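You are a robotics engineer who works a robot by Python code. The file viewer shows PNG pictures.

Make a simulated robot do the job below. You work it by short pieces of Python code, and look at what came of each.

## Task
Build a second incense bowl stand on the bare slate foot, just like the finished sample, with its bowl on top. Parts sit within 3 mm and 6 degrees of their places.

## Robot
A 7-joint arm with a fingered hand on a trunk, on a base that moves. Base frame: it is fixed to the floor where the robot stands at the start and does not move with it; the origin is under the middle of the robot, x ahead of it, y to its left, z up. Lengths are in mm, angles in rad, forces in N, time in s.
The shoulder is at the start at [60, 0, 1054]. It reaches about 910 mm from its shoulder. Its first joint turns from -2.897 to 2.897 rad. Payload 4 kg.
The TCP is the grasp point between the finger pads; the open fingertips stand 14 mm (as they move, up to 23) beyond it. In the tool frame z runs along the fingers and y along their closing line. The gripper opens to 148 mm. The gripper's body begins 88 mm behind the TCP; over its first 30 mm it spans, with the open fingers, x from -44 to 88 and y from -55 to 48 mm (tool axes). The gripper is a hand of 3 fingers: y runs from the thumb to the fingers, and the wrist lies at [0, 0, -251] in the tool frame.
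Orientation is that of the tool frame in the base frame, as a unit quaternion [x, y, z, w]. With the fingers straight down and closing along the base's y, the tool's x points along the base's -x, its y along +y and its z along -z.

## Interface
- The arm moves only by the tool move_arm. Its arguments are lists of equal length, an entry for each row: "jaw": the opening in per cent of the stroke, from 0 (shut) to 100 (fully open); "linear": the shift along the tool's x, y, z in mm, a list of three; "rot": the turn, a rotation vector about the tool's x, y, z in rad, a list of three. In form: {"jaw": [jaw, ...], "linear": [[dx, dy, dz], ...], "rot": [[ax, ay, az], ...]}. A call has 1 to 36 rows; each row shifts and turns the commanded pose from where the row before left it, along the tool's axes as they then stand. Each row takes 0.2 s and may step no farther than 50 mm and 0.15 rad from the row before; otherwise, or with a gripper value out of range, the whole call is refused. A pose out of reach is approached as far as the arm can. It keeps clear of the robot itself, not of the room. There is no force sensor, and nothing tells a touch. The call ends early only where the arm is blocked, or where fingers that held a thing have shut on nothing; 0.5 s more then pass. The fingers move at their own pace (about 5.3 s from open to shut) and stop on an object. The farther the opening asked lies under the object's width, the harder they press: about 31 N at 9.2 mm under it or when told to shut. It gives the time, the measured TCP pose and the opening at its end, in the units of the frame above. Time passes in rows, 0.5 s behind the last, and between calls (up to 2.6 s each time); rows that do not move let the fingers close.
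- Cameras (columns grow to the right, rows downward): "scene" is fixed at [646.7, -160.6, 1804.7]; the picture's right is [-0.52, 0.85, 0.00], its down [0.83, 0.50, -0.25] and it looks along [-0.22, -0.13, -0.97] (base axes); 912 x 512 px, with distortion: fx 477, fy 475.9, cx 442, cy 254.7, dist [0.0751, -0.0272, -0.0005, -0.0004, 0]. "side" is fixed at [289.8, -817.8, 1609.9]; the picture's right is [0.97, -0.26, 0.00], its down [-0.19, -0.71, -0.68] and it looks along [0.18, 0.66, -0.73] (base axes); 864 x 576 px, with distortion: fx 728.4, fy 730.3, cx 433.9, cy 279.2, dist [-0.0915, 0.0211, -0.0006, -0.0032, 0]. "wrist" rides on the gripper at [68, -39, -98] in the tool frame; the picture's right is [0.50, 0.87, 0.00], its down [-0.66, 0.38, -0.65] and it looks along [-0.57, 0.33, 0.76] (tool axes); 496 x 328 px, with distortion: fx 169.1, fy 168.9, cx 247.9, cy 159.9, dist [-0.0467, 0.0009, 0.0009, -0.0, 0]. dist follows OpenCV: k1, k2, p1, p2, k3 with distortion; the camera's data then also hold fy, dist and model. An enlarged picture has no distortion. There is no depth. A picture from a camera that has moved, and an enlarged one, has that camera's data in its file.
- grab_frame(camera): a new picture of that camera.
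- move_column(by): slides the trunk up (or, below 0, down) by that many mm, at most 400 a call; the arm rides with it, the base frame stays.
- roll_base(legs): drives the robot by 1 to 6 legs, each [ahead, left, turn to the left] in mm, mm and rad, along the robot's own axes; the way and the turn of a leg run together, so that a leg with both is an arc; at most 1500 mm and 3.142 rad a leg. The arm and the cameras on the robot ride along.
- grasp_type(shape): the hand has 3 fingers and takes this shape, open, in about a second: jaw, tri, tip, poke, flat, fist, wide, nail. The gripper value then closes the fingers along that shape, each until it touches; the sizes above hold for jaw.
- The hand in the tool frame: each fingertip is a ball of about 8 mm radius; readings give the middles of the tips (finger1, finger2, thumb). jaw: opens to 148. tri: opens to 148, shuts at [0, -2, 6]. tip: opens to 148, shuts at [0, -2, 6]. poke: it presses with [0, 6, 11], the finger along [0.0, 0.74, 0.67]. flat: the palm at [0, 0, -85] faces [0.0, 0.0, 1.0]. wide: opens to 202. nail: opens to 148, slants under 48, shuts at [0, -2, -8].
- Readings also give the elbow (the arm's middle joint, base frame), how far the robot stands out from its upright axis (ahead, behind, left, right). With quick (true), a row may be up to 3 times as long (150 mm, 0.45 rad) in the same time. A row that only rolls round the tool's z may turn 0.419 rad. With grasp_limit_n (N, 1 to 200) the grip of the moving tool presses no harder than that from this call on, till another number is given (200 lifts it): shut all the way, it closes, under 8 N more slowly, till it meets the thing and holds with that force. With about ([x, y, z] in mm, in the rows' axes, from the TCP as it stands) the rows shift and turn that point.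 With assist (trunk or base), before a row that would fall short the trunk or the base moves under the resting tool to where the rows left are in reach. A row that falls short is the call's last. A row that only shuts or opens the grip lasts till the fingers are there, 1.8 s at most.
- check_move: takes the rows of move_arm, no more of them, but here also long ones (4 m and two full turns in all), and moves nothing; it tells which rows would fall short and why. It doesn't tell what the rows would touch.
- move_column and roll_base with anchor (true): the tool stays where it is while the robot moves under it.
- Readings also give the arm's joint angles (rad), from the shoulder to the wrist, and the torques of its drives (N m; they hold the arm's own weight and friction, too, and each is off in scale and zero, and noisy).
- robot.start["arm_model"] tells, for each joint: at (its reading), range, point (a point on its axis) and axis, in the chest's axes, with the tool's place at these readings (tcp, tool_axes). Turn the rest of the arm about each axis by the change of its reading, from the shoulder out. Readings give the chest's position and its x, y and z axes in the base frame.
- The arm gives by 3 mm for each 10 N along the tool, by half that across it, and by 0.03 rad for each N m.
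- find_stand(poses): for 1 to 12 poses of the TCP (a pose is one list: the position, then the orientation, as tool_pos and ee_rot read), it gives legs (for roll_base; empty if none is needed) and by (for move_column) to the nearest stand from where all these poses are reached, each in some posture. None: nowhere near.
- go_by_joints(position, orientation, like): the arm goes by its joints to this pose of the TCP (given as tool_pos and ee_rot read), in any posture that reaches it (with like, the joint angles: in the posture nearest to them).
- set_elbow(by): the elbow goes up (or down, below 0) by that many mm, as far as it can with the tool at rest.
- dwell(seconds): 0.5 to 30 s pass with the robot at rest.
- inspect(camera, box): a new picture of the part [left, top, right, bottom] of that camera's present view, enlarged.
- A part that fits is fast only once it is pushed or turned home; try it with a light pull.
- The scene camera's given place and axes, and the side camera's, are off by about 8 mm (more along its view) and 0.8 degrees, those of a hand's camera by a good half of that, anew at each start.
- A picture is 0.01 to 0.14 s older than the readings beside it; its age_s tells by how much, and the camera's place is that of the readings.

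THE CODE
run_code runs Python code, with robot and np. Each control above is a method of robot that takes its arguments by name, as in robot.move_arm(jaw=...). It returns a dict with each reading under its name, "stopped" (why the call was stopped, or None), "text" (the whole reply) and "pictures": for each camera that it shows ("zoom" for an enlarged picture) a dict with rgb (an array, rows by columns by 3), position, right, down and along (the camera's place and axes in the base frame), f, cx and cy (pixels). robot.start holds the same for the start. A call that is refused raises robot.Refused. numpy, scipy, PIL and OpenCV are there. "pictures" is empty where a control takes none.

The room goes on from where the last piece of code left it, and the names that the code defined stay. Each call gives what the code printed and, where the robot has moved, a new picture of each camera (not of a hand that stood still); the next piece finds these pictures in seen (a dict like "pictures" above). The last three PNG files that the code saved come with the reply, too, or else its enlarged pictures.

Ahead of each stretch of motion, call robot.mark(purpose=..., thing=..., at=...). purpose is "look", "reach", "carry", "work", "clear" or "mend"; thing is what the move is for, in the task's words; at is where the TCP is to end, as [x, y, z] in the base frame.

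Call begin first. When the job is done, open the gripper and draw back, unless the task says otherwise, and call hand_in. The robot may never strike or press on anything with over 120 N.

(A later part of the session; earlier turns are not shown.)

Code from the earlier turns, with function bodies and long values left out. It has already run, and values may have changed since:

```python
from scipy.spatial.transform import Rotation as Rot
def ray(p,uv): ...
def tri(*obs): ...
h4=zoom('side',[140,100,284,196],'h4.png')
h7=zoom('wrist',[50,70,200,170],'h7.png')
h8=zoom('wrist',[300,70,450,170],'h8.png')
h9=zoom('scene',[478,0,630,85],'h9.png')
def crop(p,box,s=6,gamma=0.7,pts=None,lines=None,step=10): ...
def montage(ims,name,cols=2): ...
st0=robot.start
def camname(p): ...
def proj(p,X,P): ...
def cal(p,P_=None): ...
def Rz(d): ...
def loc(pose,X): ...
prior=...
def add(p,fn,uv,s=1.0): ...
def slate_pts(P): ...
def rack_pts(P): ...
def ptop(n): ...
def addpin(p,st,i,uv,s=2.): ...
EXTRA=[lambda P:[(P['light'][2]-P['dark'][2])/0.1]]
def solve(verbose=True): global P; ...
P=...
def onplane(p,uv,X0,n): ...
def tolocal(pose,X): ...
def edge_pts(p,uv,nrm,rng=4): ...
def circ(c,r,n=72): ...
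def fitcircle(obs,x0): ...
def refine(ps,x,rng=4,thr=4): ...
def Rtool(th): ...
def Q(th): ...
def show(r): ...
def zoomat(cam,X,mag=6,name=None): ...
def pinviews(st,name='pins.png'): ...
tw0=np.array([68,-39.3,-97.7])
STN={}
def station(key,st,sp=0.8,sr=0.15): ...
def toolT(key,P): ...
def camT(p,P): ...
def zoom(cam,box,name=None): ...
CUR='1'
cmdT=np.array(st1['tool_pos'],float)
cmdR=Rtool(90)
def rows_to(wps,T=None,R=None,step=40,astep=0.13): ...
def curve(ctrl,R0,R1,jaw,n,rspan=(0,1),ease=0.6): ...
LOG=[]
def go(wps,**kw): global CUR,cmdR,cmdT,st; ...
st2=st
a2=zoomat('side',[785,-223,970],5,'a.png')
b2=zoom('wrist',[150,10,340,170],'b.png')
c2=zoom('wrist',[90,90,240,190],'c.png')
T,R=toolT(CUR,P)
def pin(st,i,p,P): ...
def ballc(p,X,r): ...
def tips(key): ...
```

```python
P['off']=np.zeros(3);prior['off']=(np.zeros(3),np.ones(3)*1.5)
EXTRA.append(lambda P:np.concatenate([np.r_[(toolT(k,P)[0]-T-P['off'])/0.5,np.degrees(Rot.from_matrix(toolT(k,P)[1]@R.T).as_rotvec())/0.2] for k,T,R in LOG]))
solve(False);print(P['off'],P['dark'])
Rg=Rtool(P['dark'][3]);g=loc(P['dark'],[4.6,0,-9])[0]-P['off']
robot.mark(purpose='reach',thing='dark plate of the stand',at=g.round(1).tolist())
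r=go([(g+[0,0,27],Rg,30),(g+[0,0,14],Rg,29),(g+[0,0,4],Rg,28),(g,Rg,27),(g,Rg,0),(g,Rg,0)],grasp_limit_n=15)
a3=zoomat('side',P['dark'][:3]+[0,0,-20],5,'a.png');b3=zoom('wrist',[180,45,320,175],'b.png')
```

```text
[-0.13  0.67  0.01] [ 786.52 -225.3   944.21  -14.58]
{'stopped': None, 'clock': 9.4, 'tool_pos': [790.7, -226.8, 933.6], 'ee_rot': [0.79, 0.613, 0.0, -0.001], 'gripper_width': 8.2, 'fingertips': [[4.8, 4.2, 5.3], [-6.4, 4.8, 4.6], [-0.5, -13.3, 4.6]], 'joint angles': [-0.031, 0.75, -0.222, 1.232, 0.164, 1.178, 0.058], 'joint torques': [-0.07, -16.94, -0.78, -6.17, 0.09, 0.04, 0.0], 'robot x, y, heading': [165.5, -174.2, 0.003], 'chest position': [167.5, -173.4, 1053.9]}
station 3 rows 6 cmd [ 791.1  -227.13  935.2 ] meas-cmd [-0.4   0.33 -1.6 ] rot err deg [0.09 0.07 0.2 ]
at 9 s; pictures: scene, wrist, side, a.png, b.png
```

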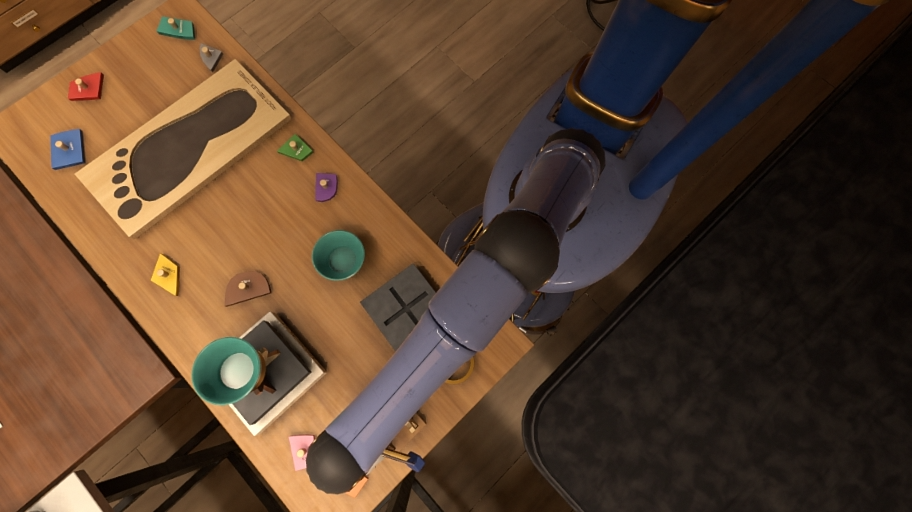

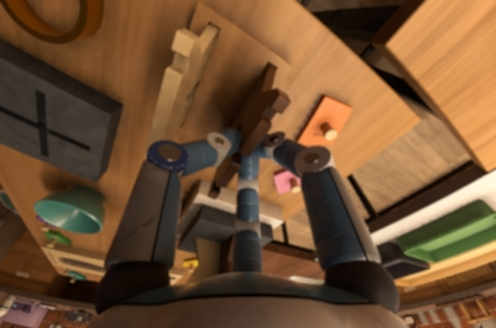

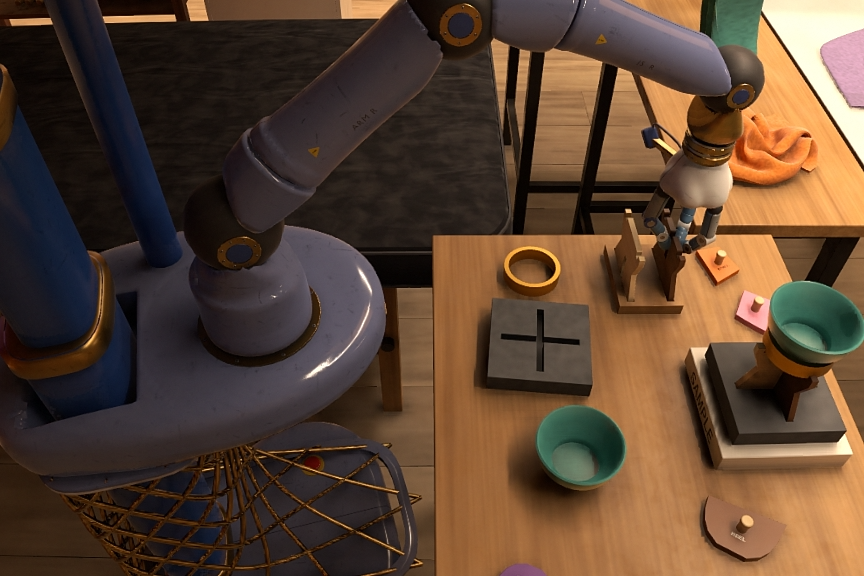

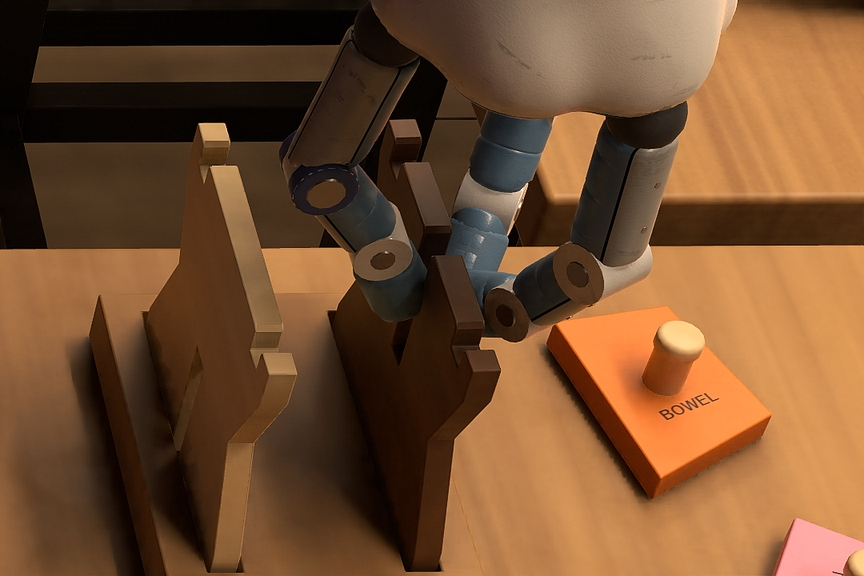

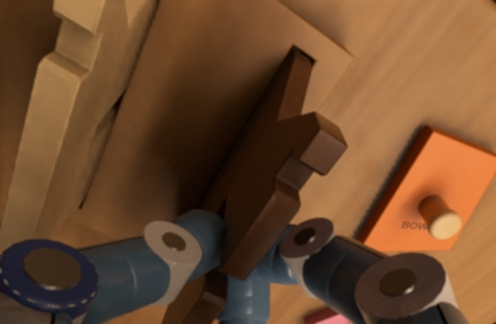

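```python
st3=st
PD=dict(W=50.,H=88.5,t=4.,nw0=32.8,nw1=41.,nd=7.8,ch=1.3,sw=4.5,wz=40.3,ww=35.6,sz=11.5,bz=77.,bw=49.7,bc=1.5)
def profile(kind):
    d=PD;H=d['H']
    half=[(d['nw0']-d['ch'],0),(d['nw0'],-d['ch']),(d['nw0'],-d['nd']),(d['nw1'],-d['nd']),(d['nw1'],-d['ch']),(d['nw1']+d['ch'],0),(d['W'],0),(d['W'],-d['sz']),(d['ww'],-d['wz']),(d['bw'],-d['bz']),(d['bw'],-H+d['bc']),(d['bw']-d['bc'],-H)]
    if kind=='dark': half=[(d['sw'],-H/2),(d['sw'],-d['ch']),(d['sw']+d['ch'],0)]+half
    else: half=half+[(d['sw']+d['ch'],-H),(d['sw'],-H+d['ch']),(d['sw'],-H/2)]
    return np.array(half+[(-y,z) for y,z in half[::-1]])
def R6(q): return Rz(q[3])@(Rot.from_rotvec(np.radians([q[4],q[5],0])).as_matrix() if len(q)>4 else np.eye(3))
def loc6(q,X): return np.array(q[:3])+np.atleast_2d(X)@R6(q).T
def wire(p,q,kind):
    pr=profile(kind);pr=np.r_[pr,pr[:1]];t=PD['t']
    A=proj(p,loc6(q,np.c_[-t+0*pr[:,0],pr]),P);B=proj(p,loc6(q,np.c_[t+0*pr[:,0],pr]),P)
    return [A,B]+[np.array([a,b]) for a,b in zip(A,B)]
montage([crop(a3,(120,100,560,576),2,lines=wire(a3,P['dark'],'dark')+wire(a3,P['light'],'light'),step=20)],'a.png',1)
montage([crop(b3,(30,0,380,324),3,lines=wire(b3,P['dark'],'dark')+wire(b3,P['light'],'light'),step=20)],'b.png',1)
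```

```text
at 9 s; pictures: a.png, b.png
```

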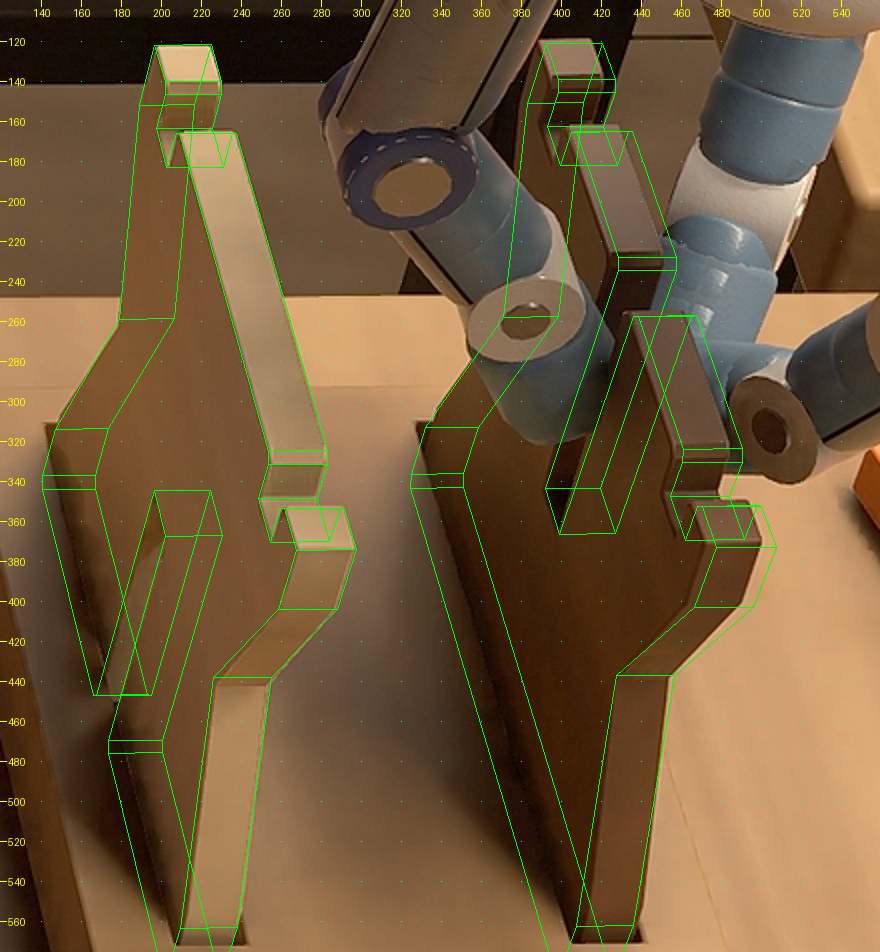

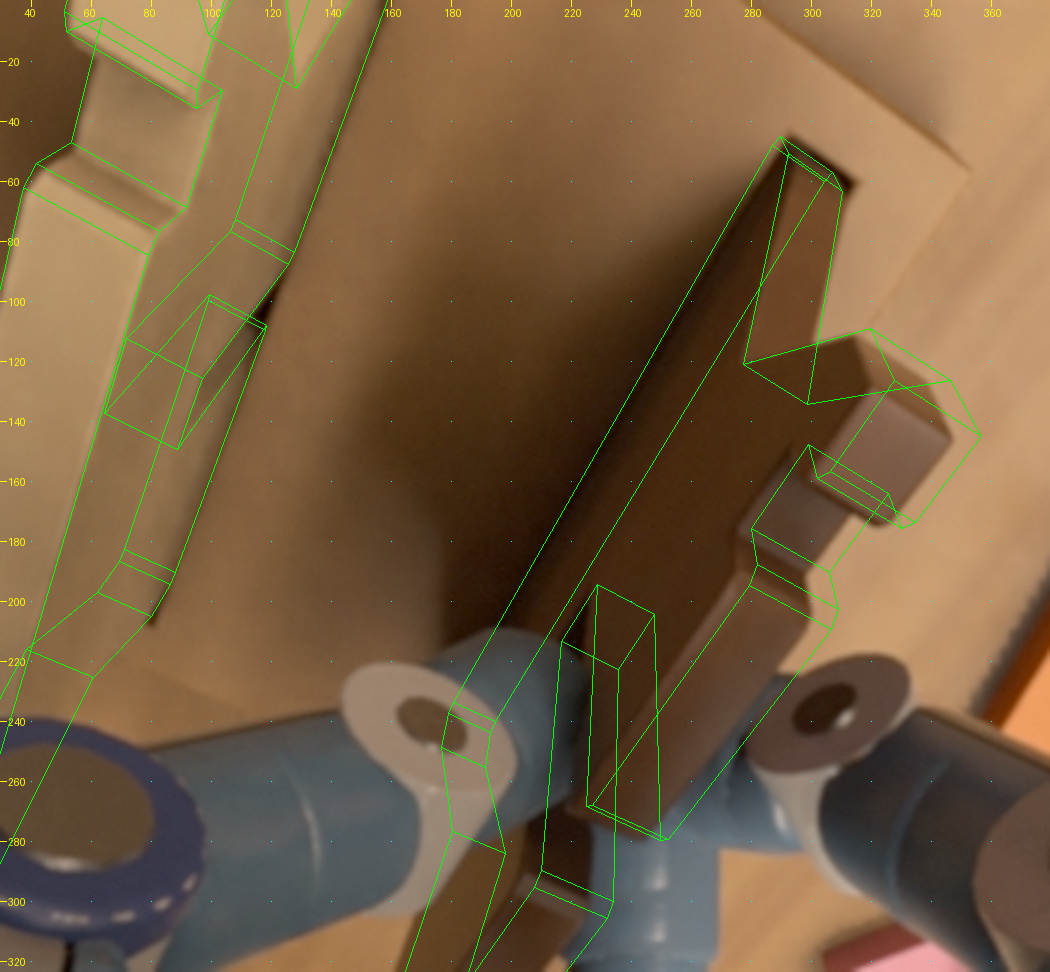

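```python
robot.mark(purpose='carry',thing='dark plate of the stand',at=(loc(P['slate'],[6,0,70])[0]).round(1).tolist())
r=go([(g+[0,0,z],Rg,0) for z in (3,8,15,25,38,50)])
a4=zoomat('side',P['dark'][:3]+[0,0,10],5,'a.png');b4=zoom('wrist',[180,45,320,175],'b.png');st4=st
```

```text
{'stopped': None, 'clock': 11.0, 'tool_pos': [788.1, -224.5, 987.1], 'ee_rot': [0.79, 0.613, 0.0, -0.001], 'gripper_width': 8.2, 'fingertips': [[5.2, 4.1, 3.9], [-6.4, 4.8, 4.6], [-0.5, -13.3, 4.6]], 'joint angles': [-0.033, 0.696, -0.227, 1.162, 0.15, 1.299, 0.07], 'joint torques': [-0.22, -16.12, -0.61, -6.44, 0.06, 0.14, 0.04], 'robot x, y, heading': [165.5, -174.2, 0.003], 'chest position': [167.5, -173.4, 1053.9]}
station 4 rows 6 cmd [ 791.1  -227.13  985.2 ] meas-cmd [-3.    2.63  1.9 ] rot err deg [0.09 0.07 0.2 ]
at 11 s; pictures: scene, wrist, side, a.png, b.png
```

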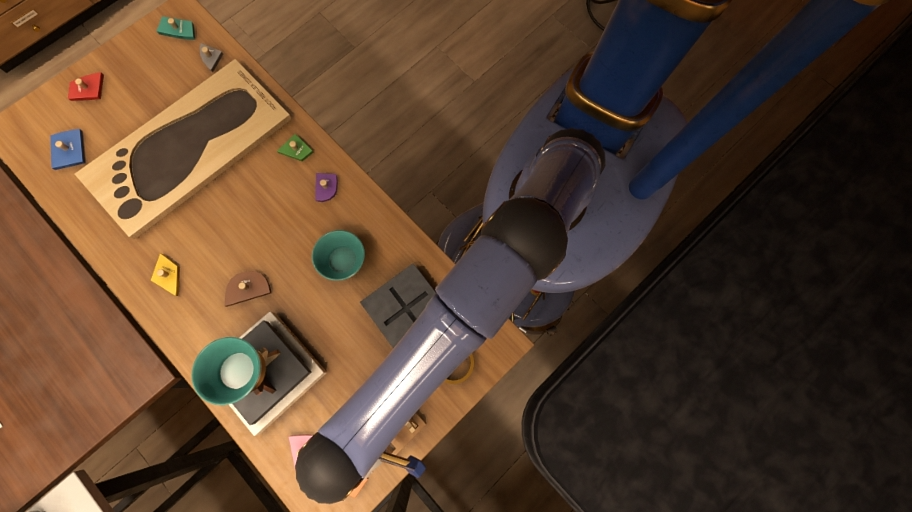

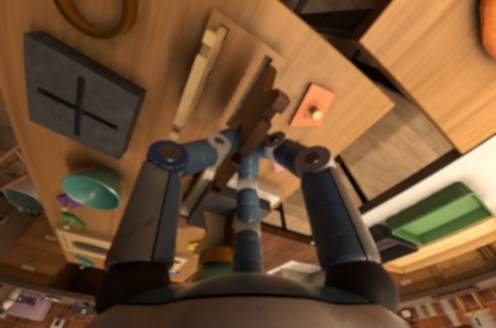

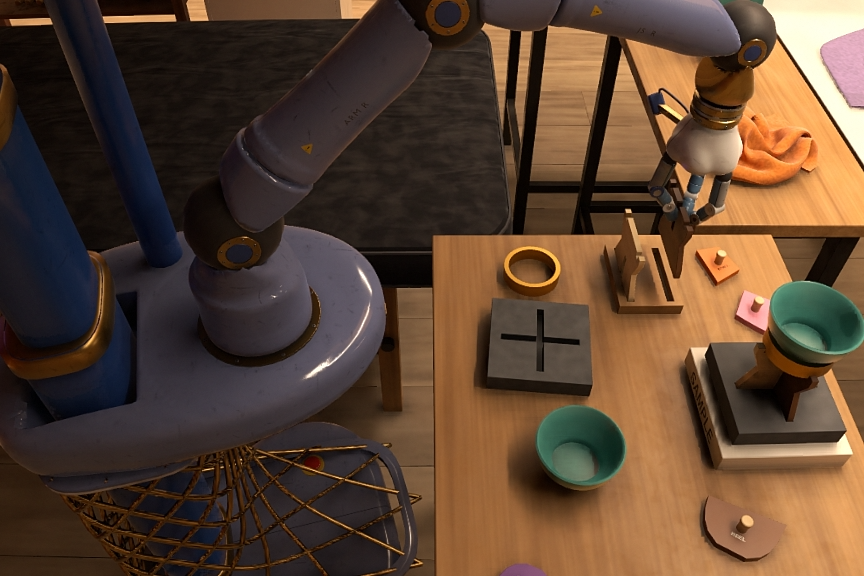

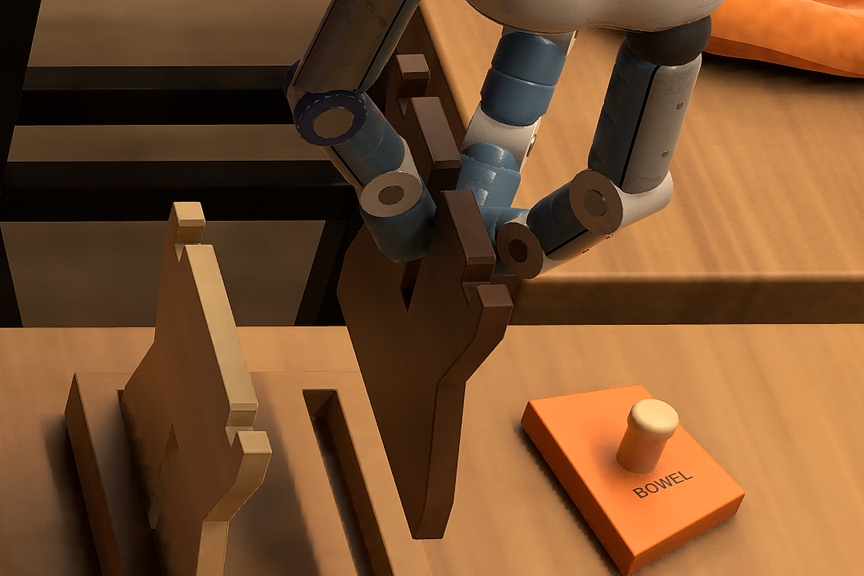

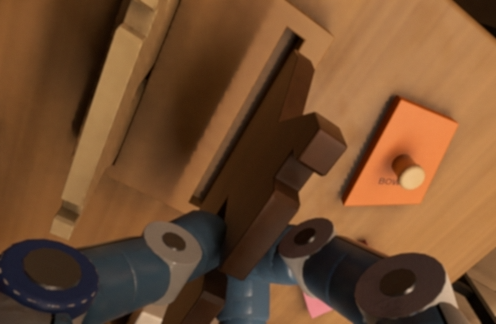

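```python
AM=st0['arm_model']
def fk(st):
    q=np.array(st['joint angles'])-AM['at'];p=np.array(AM['tcp'],float);R=np.array(AM['tool_axes']).T
    for i in range(6,-1,-1):
        a=np.array(AM['axis'][i]);M=Rot.from_rotvec(a/np.linalg.norm(a)*q[i]).as_matrix();o=np.array(AM['point'][i]);p=o+M@(p-o);R=M@R
    return p+st['chest position'],R
for k,T,R in LOG: print(k,fk(STN[k])[0]-T,np.array(STN[k]['tool_pos'])-T)
for k,b in(('2',b2),('3',b3),('4',b4)):
    T,R=[(t,r) for kk,t,r in LOG if kk==k][0];print(k,b['position']-(T+R@tw0))
montage([crop(a4,(380,40,460,120),5,.5),crop(a4,(450,270,530,350),5,.5),crop(a4,(395,480,475,560),5,.5),crop(a4,(315,250,395,330),5,.5),crop(b4,(265,15,345,95),5,.5),crop(b4,(275,100,355,180),5,.5)],'a.png',3)
```

```text
2 [-0.13 -0.76  0.11] [-0.74  0.82 -1.12]
3 [-0.5  -1.06 -0.67] [-0.4   0.33 -1.6 ]
4 [-3.31  0.42  1.76] [-3.    2.63  1.9 ]
2 [-1.1  -0.05  0.18]
3 [-1.58 -0.07 -0.8 ]
4 [-2.78  2.23  0.8 ]
at 11 s; pictures: a.png
```

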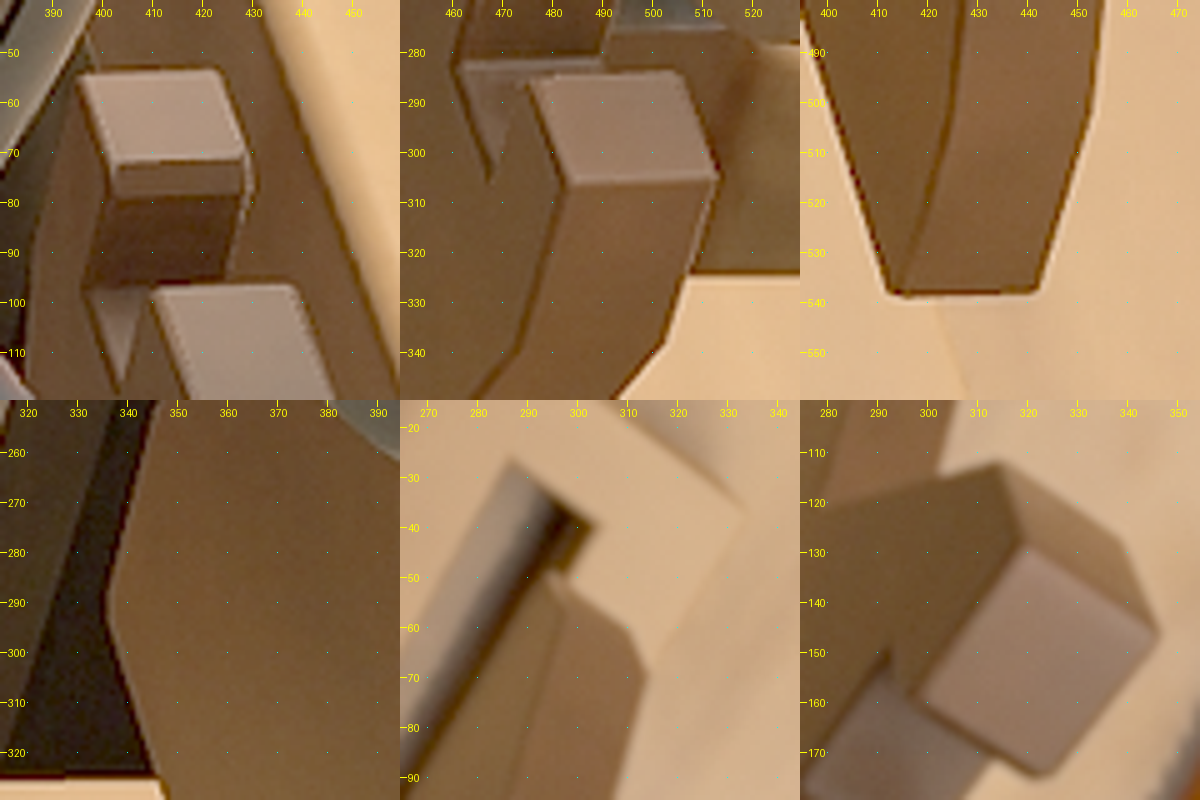

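```python
EXTRA.pop();del P['off'];del prior['off']
P['fkoff']=np.zeros(3);prior['fkoff']=(np.zeros(3),np.ones(3)*3)
FK={}
def fkres(P):
    out=[]
    for k,_,_ in LOG:
        if k not in FK: FK[k]=fk(STN[k])[0]
        out.append((toolT(k,P)[0]-FK[k]-P['fkoff'])/0.8)
    return np.concatenate(out)
EXTRA.append(fkres)
M0=np.array([[0,1,0],[1,0,0],[0,0,-1.]])
def held(h,key,P):
    T,R=toolT(key,P);q=P[h];return T+R@q[:3],R@M0@Rot.from_rotvec(np.radians(q[3:])).as_matrix()
def hp(h,key,X,P):
    o,R=held(h,key,P);return o+np.atleast_2d(X)@R.T
P['pd2']=np.array([11.5,49.7,77,49.5,88.5]);prior['pd2']=(P['pd2'].copy(),np.array([2,1,3,1.5,3]))
def pc(code,P):
    # code: level,(sx,sy)
    lv,sx,sy=code;t,W=P['pdim'];sz,bw,bz,cw,H=P['pd2']
    y,z={'top':(W,0),'sh':(W,-sz),'knee':(bw,-bz),'bot':(cw,-H)}[lv];return [sx*t,sy*y,z]
def addheld(p,h,key,d,s=1.):
    add(p,lambda P:hp(h,key,[pc(c,P) for c in d],P),list(d.values()),s)
P['Hd']=np.array([0,-6,-9,0,0,0.])
addheld(a4,'Hd','4',{('top',-1,1):(394.8,54.3),('top',1,1):(423,53.3),('top',-1,-1):(482.7,306.3),('top',1,-1):(513,304.8),('sh',-1,-1):(473,339.5),('sh',1,-1):(502.5,338),('knee',-1,-1):(424.5,502.5),('knee',1,-1):(453,501.5),('bot',-1,-1):(413,538.7),('bot',1,-1):(442.2,538)})
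addheld(b4,'Hd','4',{('top',-1,1):(319.5,128),('top',1,1):(346.5,146.3),('sh',-1,1):(314.5,112),('sh',1,1):(339,127.7),('knee',-1,1):(298,59),('knee',1,1):(314,69.5),('bot',-1,1):(294.5,49.5),('bot',1,1):(310,60.5)},1.3)
add(b4,lambda P:loc(P['rack'],[[P['rdim'][0],P['rdim'][1],0]]),[(333.5,37)],1.5)
add(b3,lambda P:loc(P['rack'],[[P['rdim'][0],P['rdim'][1],0]]),[(353,56)],1.5)
solve()
def pose6(o,R):
    yaw=np.degrees(np.arctan2(-R[0,1],R[1,1]));return np.r_[o,yaw,np.degrees(Rot.from_matrix(Rz(yaw).T@R).as_rotvec())[:2]]
print(pose6(*held('Hd','4',P)))
```

```text
scene [-8.8  -5.88  0.56 -0.3   0.02 -0.62] +- [1.56 2.47 1.9  0.16 0.11 0.07]
side [-0.52 -4.7  -3.89 -0.27 -0.04 -0.1 ] +- [1.25 1.38 1.75 0.07 0.08 0.08]
wrist [-0.49  0.34 -0.73 -0.06  0.33 -0.01] +- [0.48 1.13 1.29 0.12 0.12 0.16]
table [849.61] +- [1.79]
slate [ 571.95 -296.71  876.09  -20.72] +- [0.48 0.52 1.72 0.09]
sdim [64.74 50.83 50.58  4.71] +- [0.12 0.12 0.14 0.07]
rack [ 759.55 -218.46  865.9   -14.75] +- [0.62 0.56 1.79 0.13]
rdim [44.65 59.63] +- [0.12 0.16]
light [ 732.54 -210.98  944.    -14.58] +- [0.56 0.52 1.71 0.11]
dark [ 786.66 -225.09  944.01  -14.58] +- [0.61 0.55 1.72 0.12]
pdim [ 3.83 49.88] +- [0.04 0.09]
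pin [ 8.36 20.67 -3.87] +- [0.27 1.4  0.28]
sam [ 810.69 -458.21  905.6   -14.64] +- [0.79 0.68 1.89 0.22]
pin2 [ 8.36 14.92 14.87] +- [0.28 1.83 0.41]
T0 [-0.02 -0.52 -0.66  0.01  0.04 -0.05] +- [0.65 0.62 0.6  0.14 0.14 0.13]
T1 [-0.57  0.57 -0.67 -0.07  0.08  0.01] +- [0.55 0.54 0.54 0.12 0.12 0.11]
T2 [ 0.71  0.1   1.02  0.02 -0.02  0.03] +- [0.52 0.5  0.56 0.14 0.14 0.13]
pint [ 8.43 21.29 -3.42] +- [0.32 1.47 0.37]
pin2t [ 8.43 19.36  9.44] +- [0.32 1.64 0.4 ]
T3 [ 0.27  0.03  0.43 -0.   -0.02 -0.02] +- [0.56 0.55 0.64 0.15 0.15 0.15]
T4 [-0.4  -0.1  -0.24 -0.06 -0.03  0.01] +- [0.53 0.55 0.62 0.14 0.13 0.15]
fkoff [ 0.12  1.7  -0.26] +- [0.63 0.63 0.62]
pd2 [11.78 49.7  73.81 49.73 88.47] +- [0.3  0.43 0.63 0.5  0.75]
Hd [ -0.54  -6.4  -10.65   0.23  -2.81  -0.53] +- [0.32 0.5  1.8  0.22 0.23 0.22]
cost 55.029614076457904 [2.6, 1.3, 2.8, 1.1, 1.5, 0.4, 0.5, 0.2, 0.3, 6.5, 1.4, 1.1, 0.6, 4.1, 1.9, 0.3, 2.2, 4.8, 2.2, 0.3, 0.4, 0.6, 2.6, 1.5, 3.0, 1.1, 1.0, 0.4, 5.5, 0.4, 1.3, 0.1, 1.2, 0.8, 0.4, 2.6, 0.6, 1.4, 1.0, 0.6]
[ 781.37 -223.54  997.52  -14.89    0.26   -2.77]
at 11 s; pictures: none, as the robot has not moved
```

```python
def tool_for(h,pos,yaw):
    q=P[h];R=Rz(yaw)@(M0@Rot.from_rotvec(np.radians(q[3:])).as_matrix()).T
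    return np.array(pos)-R@q[:3],R
Hh=P['pd2'][4]
T1,R1=tool_for('Hd',P['slate'][:3]+[0,0,Hh+8],P['slate'][3])
wps=curve([cmdT,cmdT+[0,0,85],cmdT+[-20,-5,75],T1+[0,0,110],T1],cmdR,R1,0,14,rspan=(.15,.85))
for w in wps: print((w[0]+w[1]@P['Hd'][:3]-[0,0,Hh]).round(0),end=' ')
low=[tolocal(P['light'],w[0]+w[1]@P['Hd'][:3]-[0,0,Hh]) for w in wps]
ok=all(q[2]>12 for q in low if abs(q[0])<35);print(ok)
if ok:
    robot.mark(purpose='carry',thing='dark plate of the stand',at=(T1-[0,0,18]).round(1).tolist())
    r=go(wps);st5=st
    a5=zoomat('side',P['slate'][:3]+[0,0,45],4,'a.png');b5=zoom('wrist',[180,45,320,175],'b.png');c5=zoomat('scene',P['slate'][:3]+[0,0,30],5.5,'c.png')
```

```text
[ 785. -226.  917.] [ 784. -226.  929.] [ 781. -227.  945.] [ 769. -231.  964.] [ 744. -239.  975.] [ 713. -249.  977.] [ 679. -260.  974.] [ 647. -271.  966.] [ 618. -281.  953.] [ 595. -289.  938.] [ 582. -293.  920.] [ 575. -296.  905.] [ 573. -297.  894.] [ 572. -297.  884.] True
{'stopped': None, 'clock': 14.4, 'tool_pos': [575.6, -296.9, 961.5], 'ee_rot': [0.819, 0.574, -0.017, -0.019], 'gripper_width': 8.3, 'fingertips': [[5.2, 4.1, 3.9], [-6.4, 4.8, 4.6], [-0.5, -13.3, 4.6]], 'joint angles': [0.063, 0.206, -0.314, 2.018, 0.072, 0.981, -0.065], 'joint torques': [-0.22, -9.12, -0.18, -5.7, 0.09, 0.1, 0.03], 'robot x, y, heading': [165.5, -174.2, 0.003], 'chest position': [167.5, -173.4, 1053.9]}
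station 5 rows 14 cmd [ 577.63 -298.27  961.61] meas-cmd [-2.03  1.37 -0.11] rot err deg [-0.09  0.13  0.25]
at 14 s; pictures: scene, wrist, side, a.png, b.png, c.png
```

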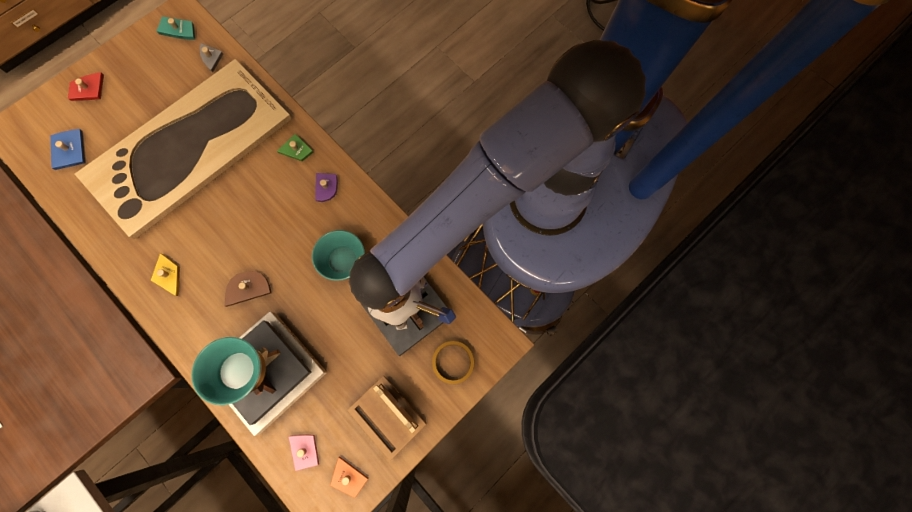

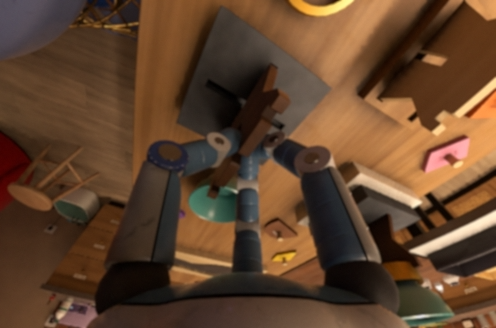

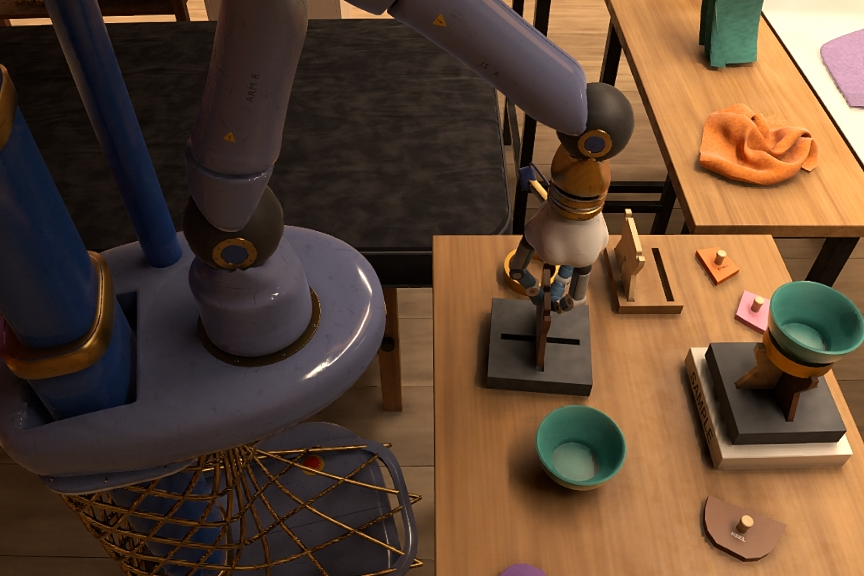

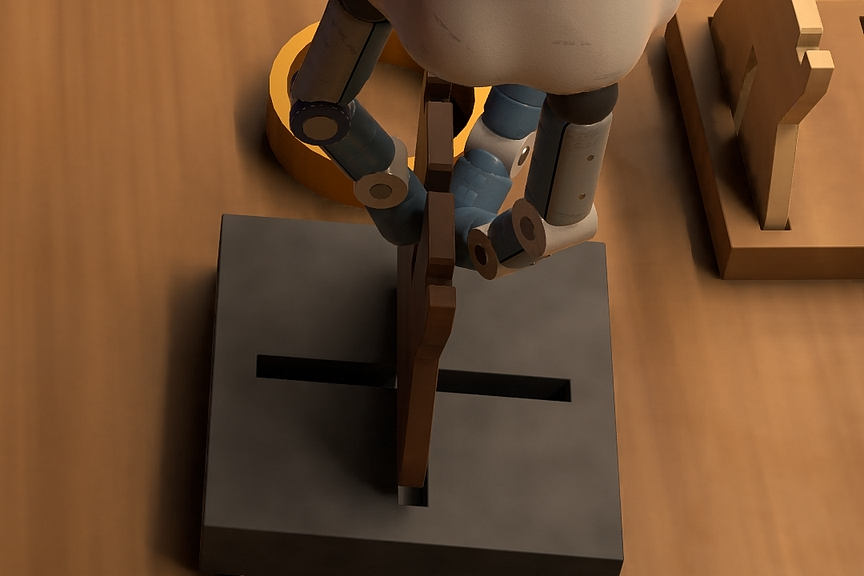

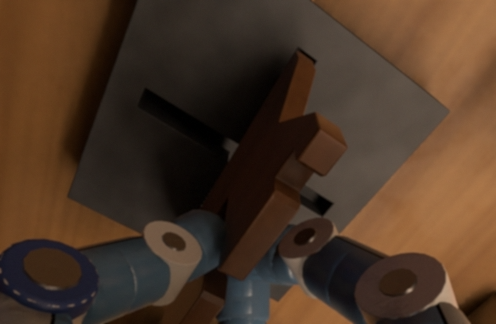

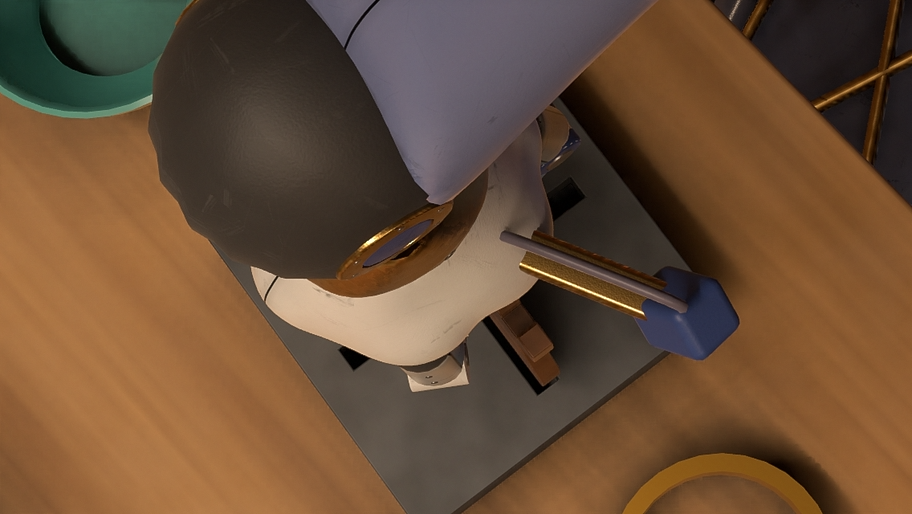

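```python
a5=zoomat('side',loc(P['slate'],[0,-10,20])[0],6);a5t=zoomat('side',loc(P['slate'],[0,0,96])[0],6);b5z=zoom('wrist',[230,52,312,106])
def cc(p,X,h=35,s=5,g=.5,**k):
    u,v=proj(p,X,P).mean(0).astype(int);return crop(p,(u-h,v-h,u+h,v+h),s,g,**k)
def heldview(h,key,items,name,cols=3):
    ims=[]
    for p,lvs,sy in items:
        codes=[(lv,sx,sy) for lv in lvs for sx in(-1,1)];X=hp(h,key,[pc(c,P) for c in codes],P);q=proj(p,X,P)
        print(camname(p),{c:tuple(x.round(1).tolist()) for c,x in zip(codes,q)})
        ims.append(cc(p,X,pts=np.r_[q,proj(p,slate_pts(P),P)]))
    montage(ims,name,cols)
heldview('Hd','5',[(a5,['bot'],-1),(a5t,['top'],-1),(a5t,['top'],1),(c5,['top','knee'],1),(b5z,['knee','bot'],1),(b5,['top','sh'],1)],'a.png')
montage([crop(b5,(40,60,470,250),2,.5,pts=proj(b5,slate_pts(P),P),step=20)],'b.png',1);print(proj(b5,slate_pts(P),P),proj(b5z,slate_pts(P)[6:8],P))
```

```text
side {('bot', -1, -1): (393.4, 472.3), ('bot', 1, -1): (430.5, 475.2)}
side {('top', -1, -1): (401.0, 475.9), ('top', 1, -1): (441.1, 478.8)}
side {('top', -1, 1): (396.9, 106.6), ('top', 1, 1): (434.0, 109.1)}
scene {('top', -1, 1): (553.1, 345.4), ('top', 1, 1): (533.7, 360.3), ('knee', -1, 1): (560.7, 368.6), ('knee', 1, 1): (542.8, 382.4)}
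wrist {('knee', -1, 1): (239.8, 91.2), ('knee', 1, 1): (281.3, 120.7), ('bot', -1, 1): (234.2, 72.4), ('bot', 1, 1): (272.8, 100.1)}
wrist {('top', -1, 1): (319.0, 127.8), ('top', 1, 1): (347.2, 146.4), ('sh', -1, 1): (313.7, 110.9), ('sh', 1, 1): (339.5, 128.2)}
[[  68.54  198.56]
 [ 174.92 -102.27]
 [ 450.32  111.7 ]
 [ 279.24  301.85]
 [ 145.36   88.5 ]
 [ 137.2   108.36]
 [ 297.78   47.37]
 [ 316.93   61.32]
 [ 334.5   203.39]
 [ 322.73  217.42]
 [ 201.99  240.39]
 [ 186.35  232.42]] [[242.31  67.03]
 [287.57  99.98]]
at 14 s; pictures: a.png, b.png
```

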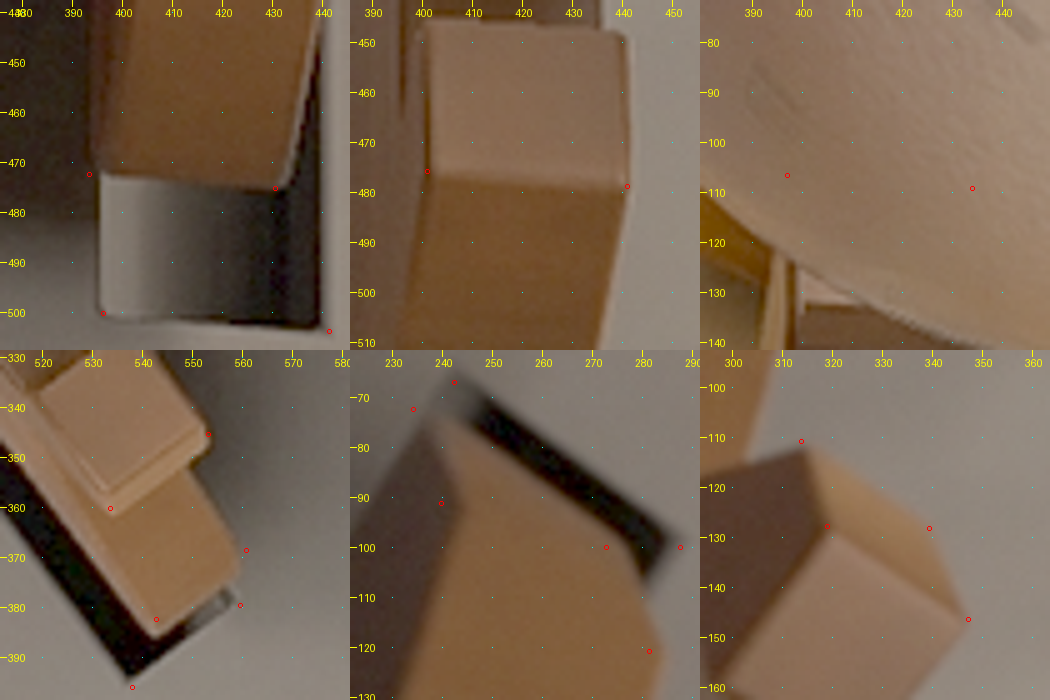

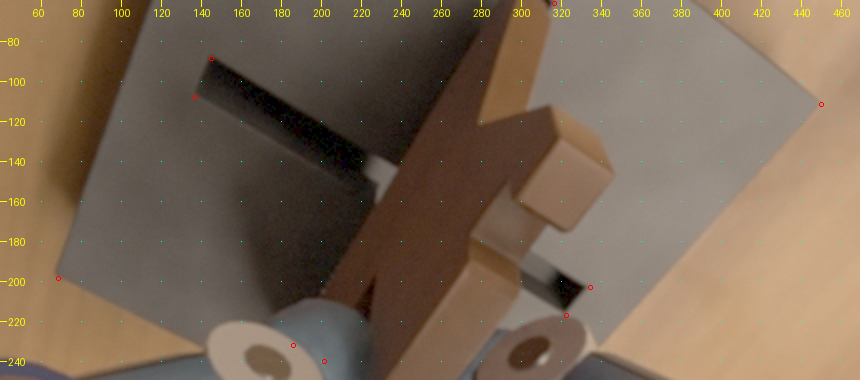

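```python
addheld(a5,'Hd','5',{('bot',-1,-1):(395.5,472.2),('bot',1,-1):(433,475.3)},.7)
addheld(a5t,'Hd','5',{('top',-1,-1):(401,476.3),('top',1,-1):(441.3,479)},.8)
addheld(c5,'Hd','5',{('top',-1,1):(552.5,343.3),('top',1,1):(533,357.8),('sh',-1,1):(553.5,347.5),('sh',1,1):(534,362),('knee',-1,1):(560.5,372),('knee',1,1):(542.5,386.5)},1)
addheld(b5z,'Hd','5',{('knee',-1,1):(244,92),('knee',1,1):(284.5,120.5),('bot',-1,1):(238,73.5),('bot',1,1):(277,100.5)},1.5)
addheld(b5,'Hd','5',{('top',-1,1):(319.5,128),('top',1,1):(346.7,146.3),('sh',-1,1):(314.8,112),('sh',1,1):(339,128)},1.3)
add(a5,lambda P:slate_pts(P)[10:12],[(439.7,503.5),(395.3,500.7)],.6)
add(b5z,lambda P:slate_pts(P)[6:8],[(243.5,66),(285.7,98)],1.3)
add(c5,lambda P:slate_pts(P)[6:8],[(559,378.7),(538,394.5)],.8)
add(b5,lambda P:slate_pts(P)[[0,2,4,5,8,9]],[(67,197),(450,110.5),(144.5,87.3),(136.5,106),(332.5,203),(321.7,215.5)],1.3)
solve()
def rel(h,key):
    o,R=held(h,key,P);S=Rz(P['slate'][3]);q=pose6(tolocal(P['slate'],o),S.T@R)
    print('top rel slate',q,'bottom ends',tolocal(P['slate'],hp(h,key,[[0,-50,-P['pd2'][4]],[0,0,-P['pd2'][4]],[0,50,-P['pd2'][4]]],P)).round(2).tolist())
rel('Hd','5');print(fk(st5)[0]-cmdT,toolT('5',P)[0]-cmdT)
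```

```text
scene [-8.82 -2.92 -0.2  -0.1   0.03 -0.6 ] +- [1.35 2.01 1.84 0.13 0.09 0.07]
side [-0.22 -4.99 -4.49 -0.28 -0.06 -0.08] +- [1.18 1.34 1.67 0.07 0.08 0.07]
wrist [-0.51  0.62 -1.09 -0.04  0.35 -0.09] +- [0.43 1.1  1.26 0.11 0.1  0.13]
table [849.81] +- [1.73]
slate [ 571.76 -296.77  876.26  -20.76] +- [0.45 0.45 1.67 0.08]
sdim [64.77 50.85 50.58  4.63] +- [0.11 0.12 0.11 0.05]
rack [ 759.42 -218.53  866.07  -14.75] +- [0.58 0.52 1.74 0.12]
rdim [44.64 59.66] +- [0.12 0.15]
light [ 732.6  -210.93  944.04  -14.57] +- [0.53 0.49 1.67 0.11]
dark [ 786.71 -225.05  944.05  -14.57] +- [0.58 0.51 1.68 0.11]
pdim [ 3.83 49.85] +- [0.03 0.09]
pin [ 8.3  20.85 -3.67] +- [0.27 1.38 0.27]
sam [ 810.65 -458.28  905.68  -14.61] +- [0.75 0.64 1.83 0.22]
pin2 [ 8.3  15.08 14.9 ] +- [0.27 1.81 0.39]
T0 [-0.22 -0.21 -0.7   0.01  0.05 -0.05] +- [0.62 0.59 0.58 0.14 0.14 0.13]
T1 [-0.53  0.62 -0.78 -0.09  0.08 -0.02] +- [0.53 0.52 0.52 0.12 0.11 0.1 ]
T2 [ 0.79  0.11  0.86  0.02 -0.03  0.01] +- [0.48 0.46 0.52 0.14 0.14 0.13]
pint [ 8.42 21.64 -3.31] +- [0.31 1.45 0.36]
pin2t [ 8.42 19.72  9.45] +- [0.32 1.62 0.39]
T3 [ 0.27 -0.07  0.43 -0.01 -0.02 -0.02] +- [0.54 0.52 0.62 0.15 0.15 0.15]
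T4 [-0.37 -0.13 -0.26 -0.06  0.07  0.05] +- [0.48 0.48 0.52 0.12 0.12 0.12]
fkoff [ 0.29  1.57 -0.21] +- [0.55 0.54 0.54]
pd2 [11.73 49.94 73.81 49.7  88.77] +- [0.27 0.29 0.5  0.34 0.63]
Hd [ -0.54  -6.47 -10.84   0.39  -3.05  -0.62] +- [0.29 0.39 1.65 0.16 0.14 0.13]
T5 [-0.03 -0.28  0.33  0.02 -0.11  0.05] +- [0.39 0.39 0.47 0.12 0.11 0.11]
cost 80.11509663568518 [2.8, 1.2, 2.9, 1.3, 1.6, 0.4, 0.6, 0.2, 0.3, 6.5, 1.4, 0.7, 0.5, 4.5, 2.1, 1.2, 2.4, 4.0, 2.4, 0.3, 0.8, 0.2, 2.5, 1.5, 3.0, 1.4, 1.4, 0.5, 5.6, 0.4, 1.5, 0.1, 1.1, 0.5, 0.3, 2.7, 0.8, 1.8, 1.4, 0.5, 0.4, 0.3, 2.8, 1.8, 0.8, 0.8, 1.8, 1.2, 1.1]
top rel slate [-2.22  0.39 96.7   0.24  0.08 -0.25] bottom ends [[-1.62, -49.48, 7.86], [-1.83, 0.52, 7.94], [-2.05, 50.52, 8.01]]
[-2.75 -0.22  0.09] [-2.06  1.09  0.22]
at 14 s; pictures: none, as the robot has not moved
```

```python
def corrected(h,key,pos,yaw):
    Tt,Rt=tool_for(h,pos,yaw);T,R=toolT(key,P)
    return cmdT+(Tt-T),Rt@R.T@cmdR
Hh=P['pd2'][4]
T2,R2=corrected('Hd','5',P['slate'][:3]+[0,0,Hh+2],P['slate'][3])
r=go([(T2+[0,0,3],R2,0),(T2,R2,0)]);st6=st
def views(key):
    return dict(a=zoomat('side',loc(P['slate'],[0,-10,20])[0],6),t=zoomat('side',loc(P['slate'],[0,0,96])[0],6),z=zoom('wrist',[230,52,312,106]),b=zoom('wrist',[180,45,320,175]),c=zoomat('scene',P['slate'][:3]+[0,0,30],5.5))
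V6=v=views(CUR)
heldview('Hd',CUR,[(v['a'],['bot'],-1),(v['t'],['top'],-1),(v['t'],['top'],1),(v['c'],['top','knee'],1),(v['z'],['knee','bot'],1),(v['b'],['top','sh'],1)],'a.png')
montage([crop(v['b'],(40,60,470,250),2,.5,pts=proj(v['b'],slate_pts(P),P),step=20)],'b.png',1);print(proj(v['b'],slate_pts(P),P)[[0,2,4,5,8,9]],proj(v['z'],slate_pts(P)[6:8],P))
rel('Hd',CUR);print(fk(st)[0]-cmdT)
```

```text
{'stopped': None, 'clock': 15.3, 'tool_pos': [578.5, -300.0, 956.1], 'ee_rot': [0.822, 0.569, -0.016, -0.02], 'gripper_width': 8.3, 'fingertips': [[5.2, 4.1, 3.9], [-6.4, 4.8, 4.6], [-0.5, -13.3, 4.6]], 'joint angles': [0.066, 0.225, -0.316, 2.012, 0.08, 0.967, -0.065], 'joint torques': [-0.44, -10.05, -0.02, -5.1, 0.0, 0.07, 0.03], 'robot x, y, heading': [165.5, -174.2, 0.003], 'chest position': [167.4, -173.4, 1053.9]}
station 6 rows 2 cmd [ 579.51 -299.44  955.65] meas-cmd [-1.01 -0.56  0.45] rot err deg [ 0.04 -0.16 -0.18]
side {('bot', -1, -1): (413.2, 495.2), ('bot', 1, -1): (450.1, 498.4)}
side {('top', -1, -1): (419.8, 502.7), ('top', 1, -1): (459.8, 506.0)}
side {('top', -1, 1): (421.6, 131.3), ('top', 1, 1): (458.5, 134.1)}
scene {('top', -1, 1): (539.0, 350.5), ('top', 1, 1): (519.5, 365.1), ('knee', -1, 1): (548.2, 376.0), ('knee', 1, 1): (530.2, 389.4)}
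wrist {('knee', -1, 1): (243.6, 90.2), ('knee', 1, 1): (285.0, 119.9), ('bot', -1, 1): (237.1, 72.8), ('bot', 1, 1): (275.5, 100.5)}
wrist {('top', -1, 1): (318.9, 128.0), ('top', 1, 1): (347.0, 146.8), ('sh', -1, 1): (314.0, 111.2), ('sh', 1, 1): (339.6, 128.6)}
[[ 58.54 199.17]
 [450.92 105.04]
 [134.42  84.48]
 [126.66 104.89]
 [331.92 201.79]
 [320.2  216.16]] [[227.36  48.75]
 [274.13  82.16]]
top rel slate [ 1.54 -1.15 90.99 -0.48  0.17 -0.13] bottom ends [[1.32, -50.88, 2.07], [1.74, -0.88, 2.22], [2.16, 49.11, 2.37]]
[-0.92 -1.42  0.73]
at 15 s; pictures: scene, wrist, side, a.png, b.png
```

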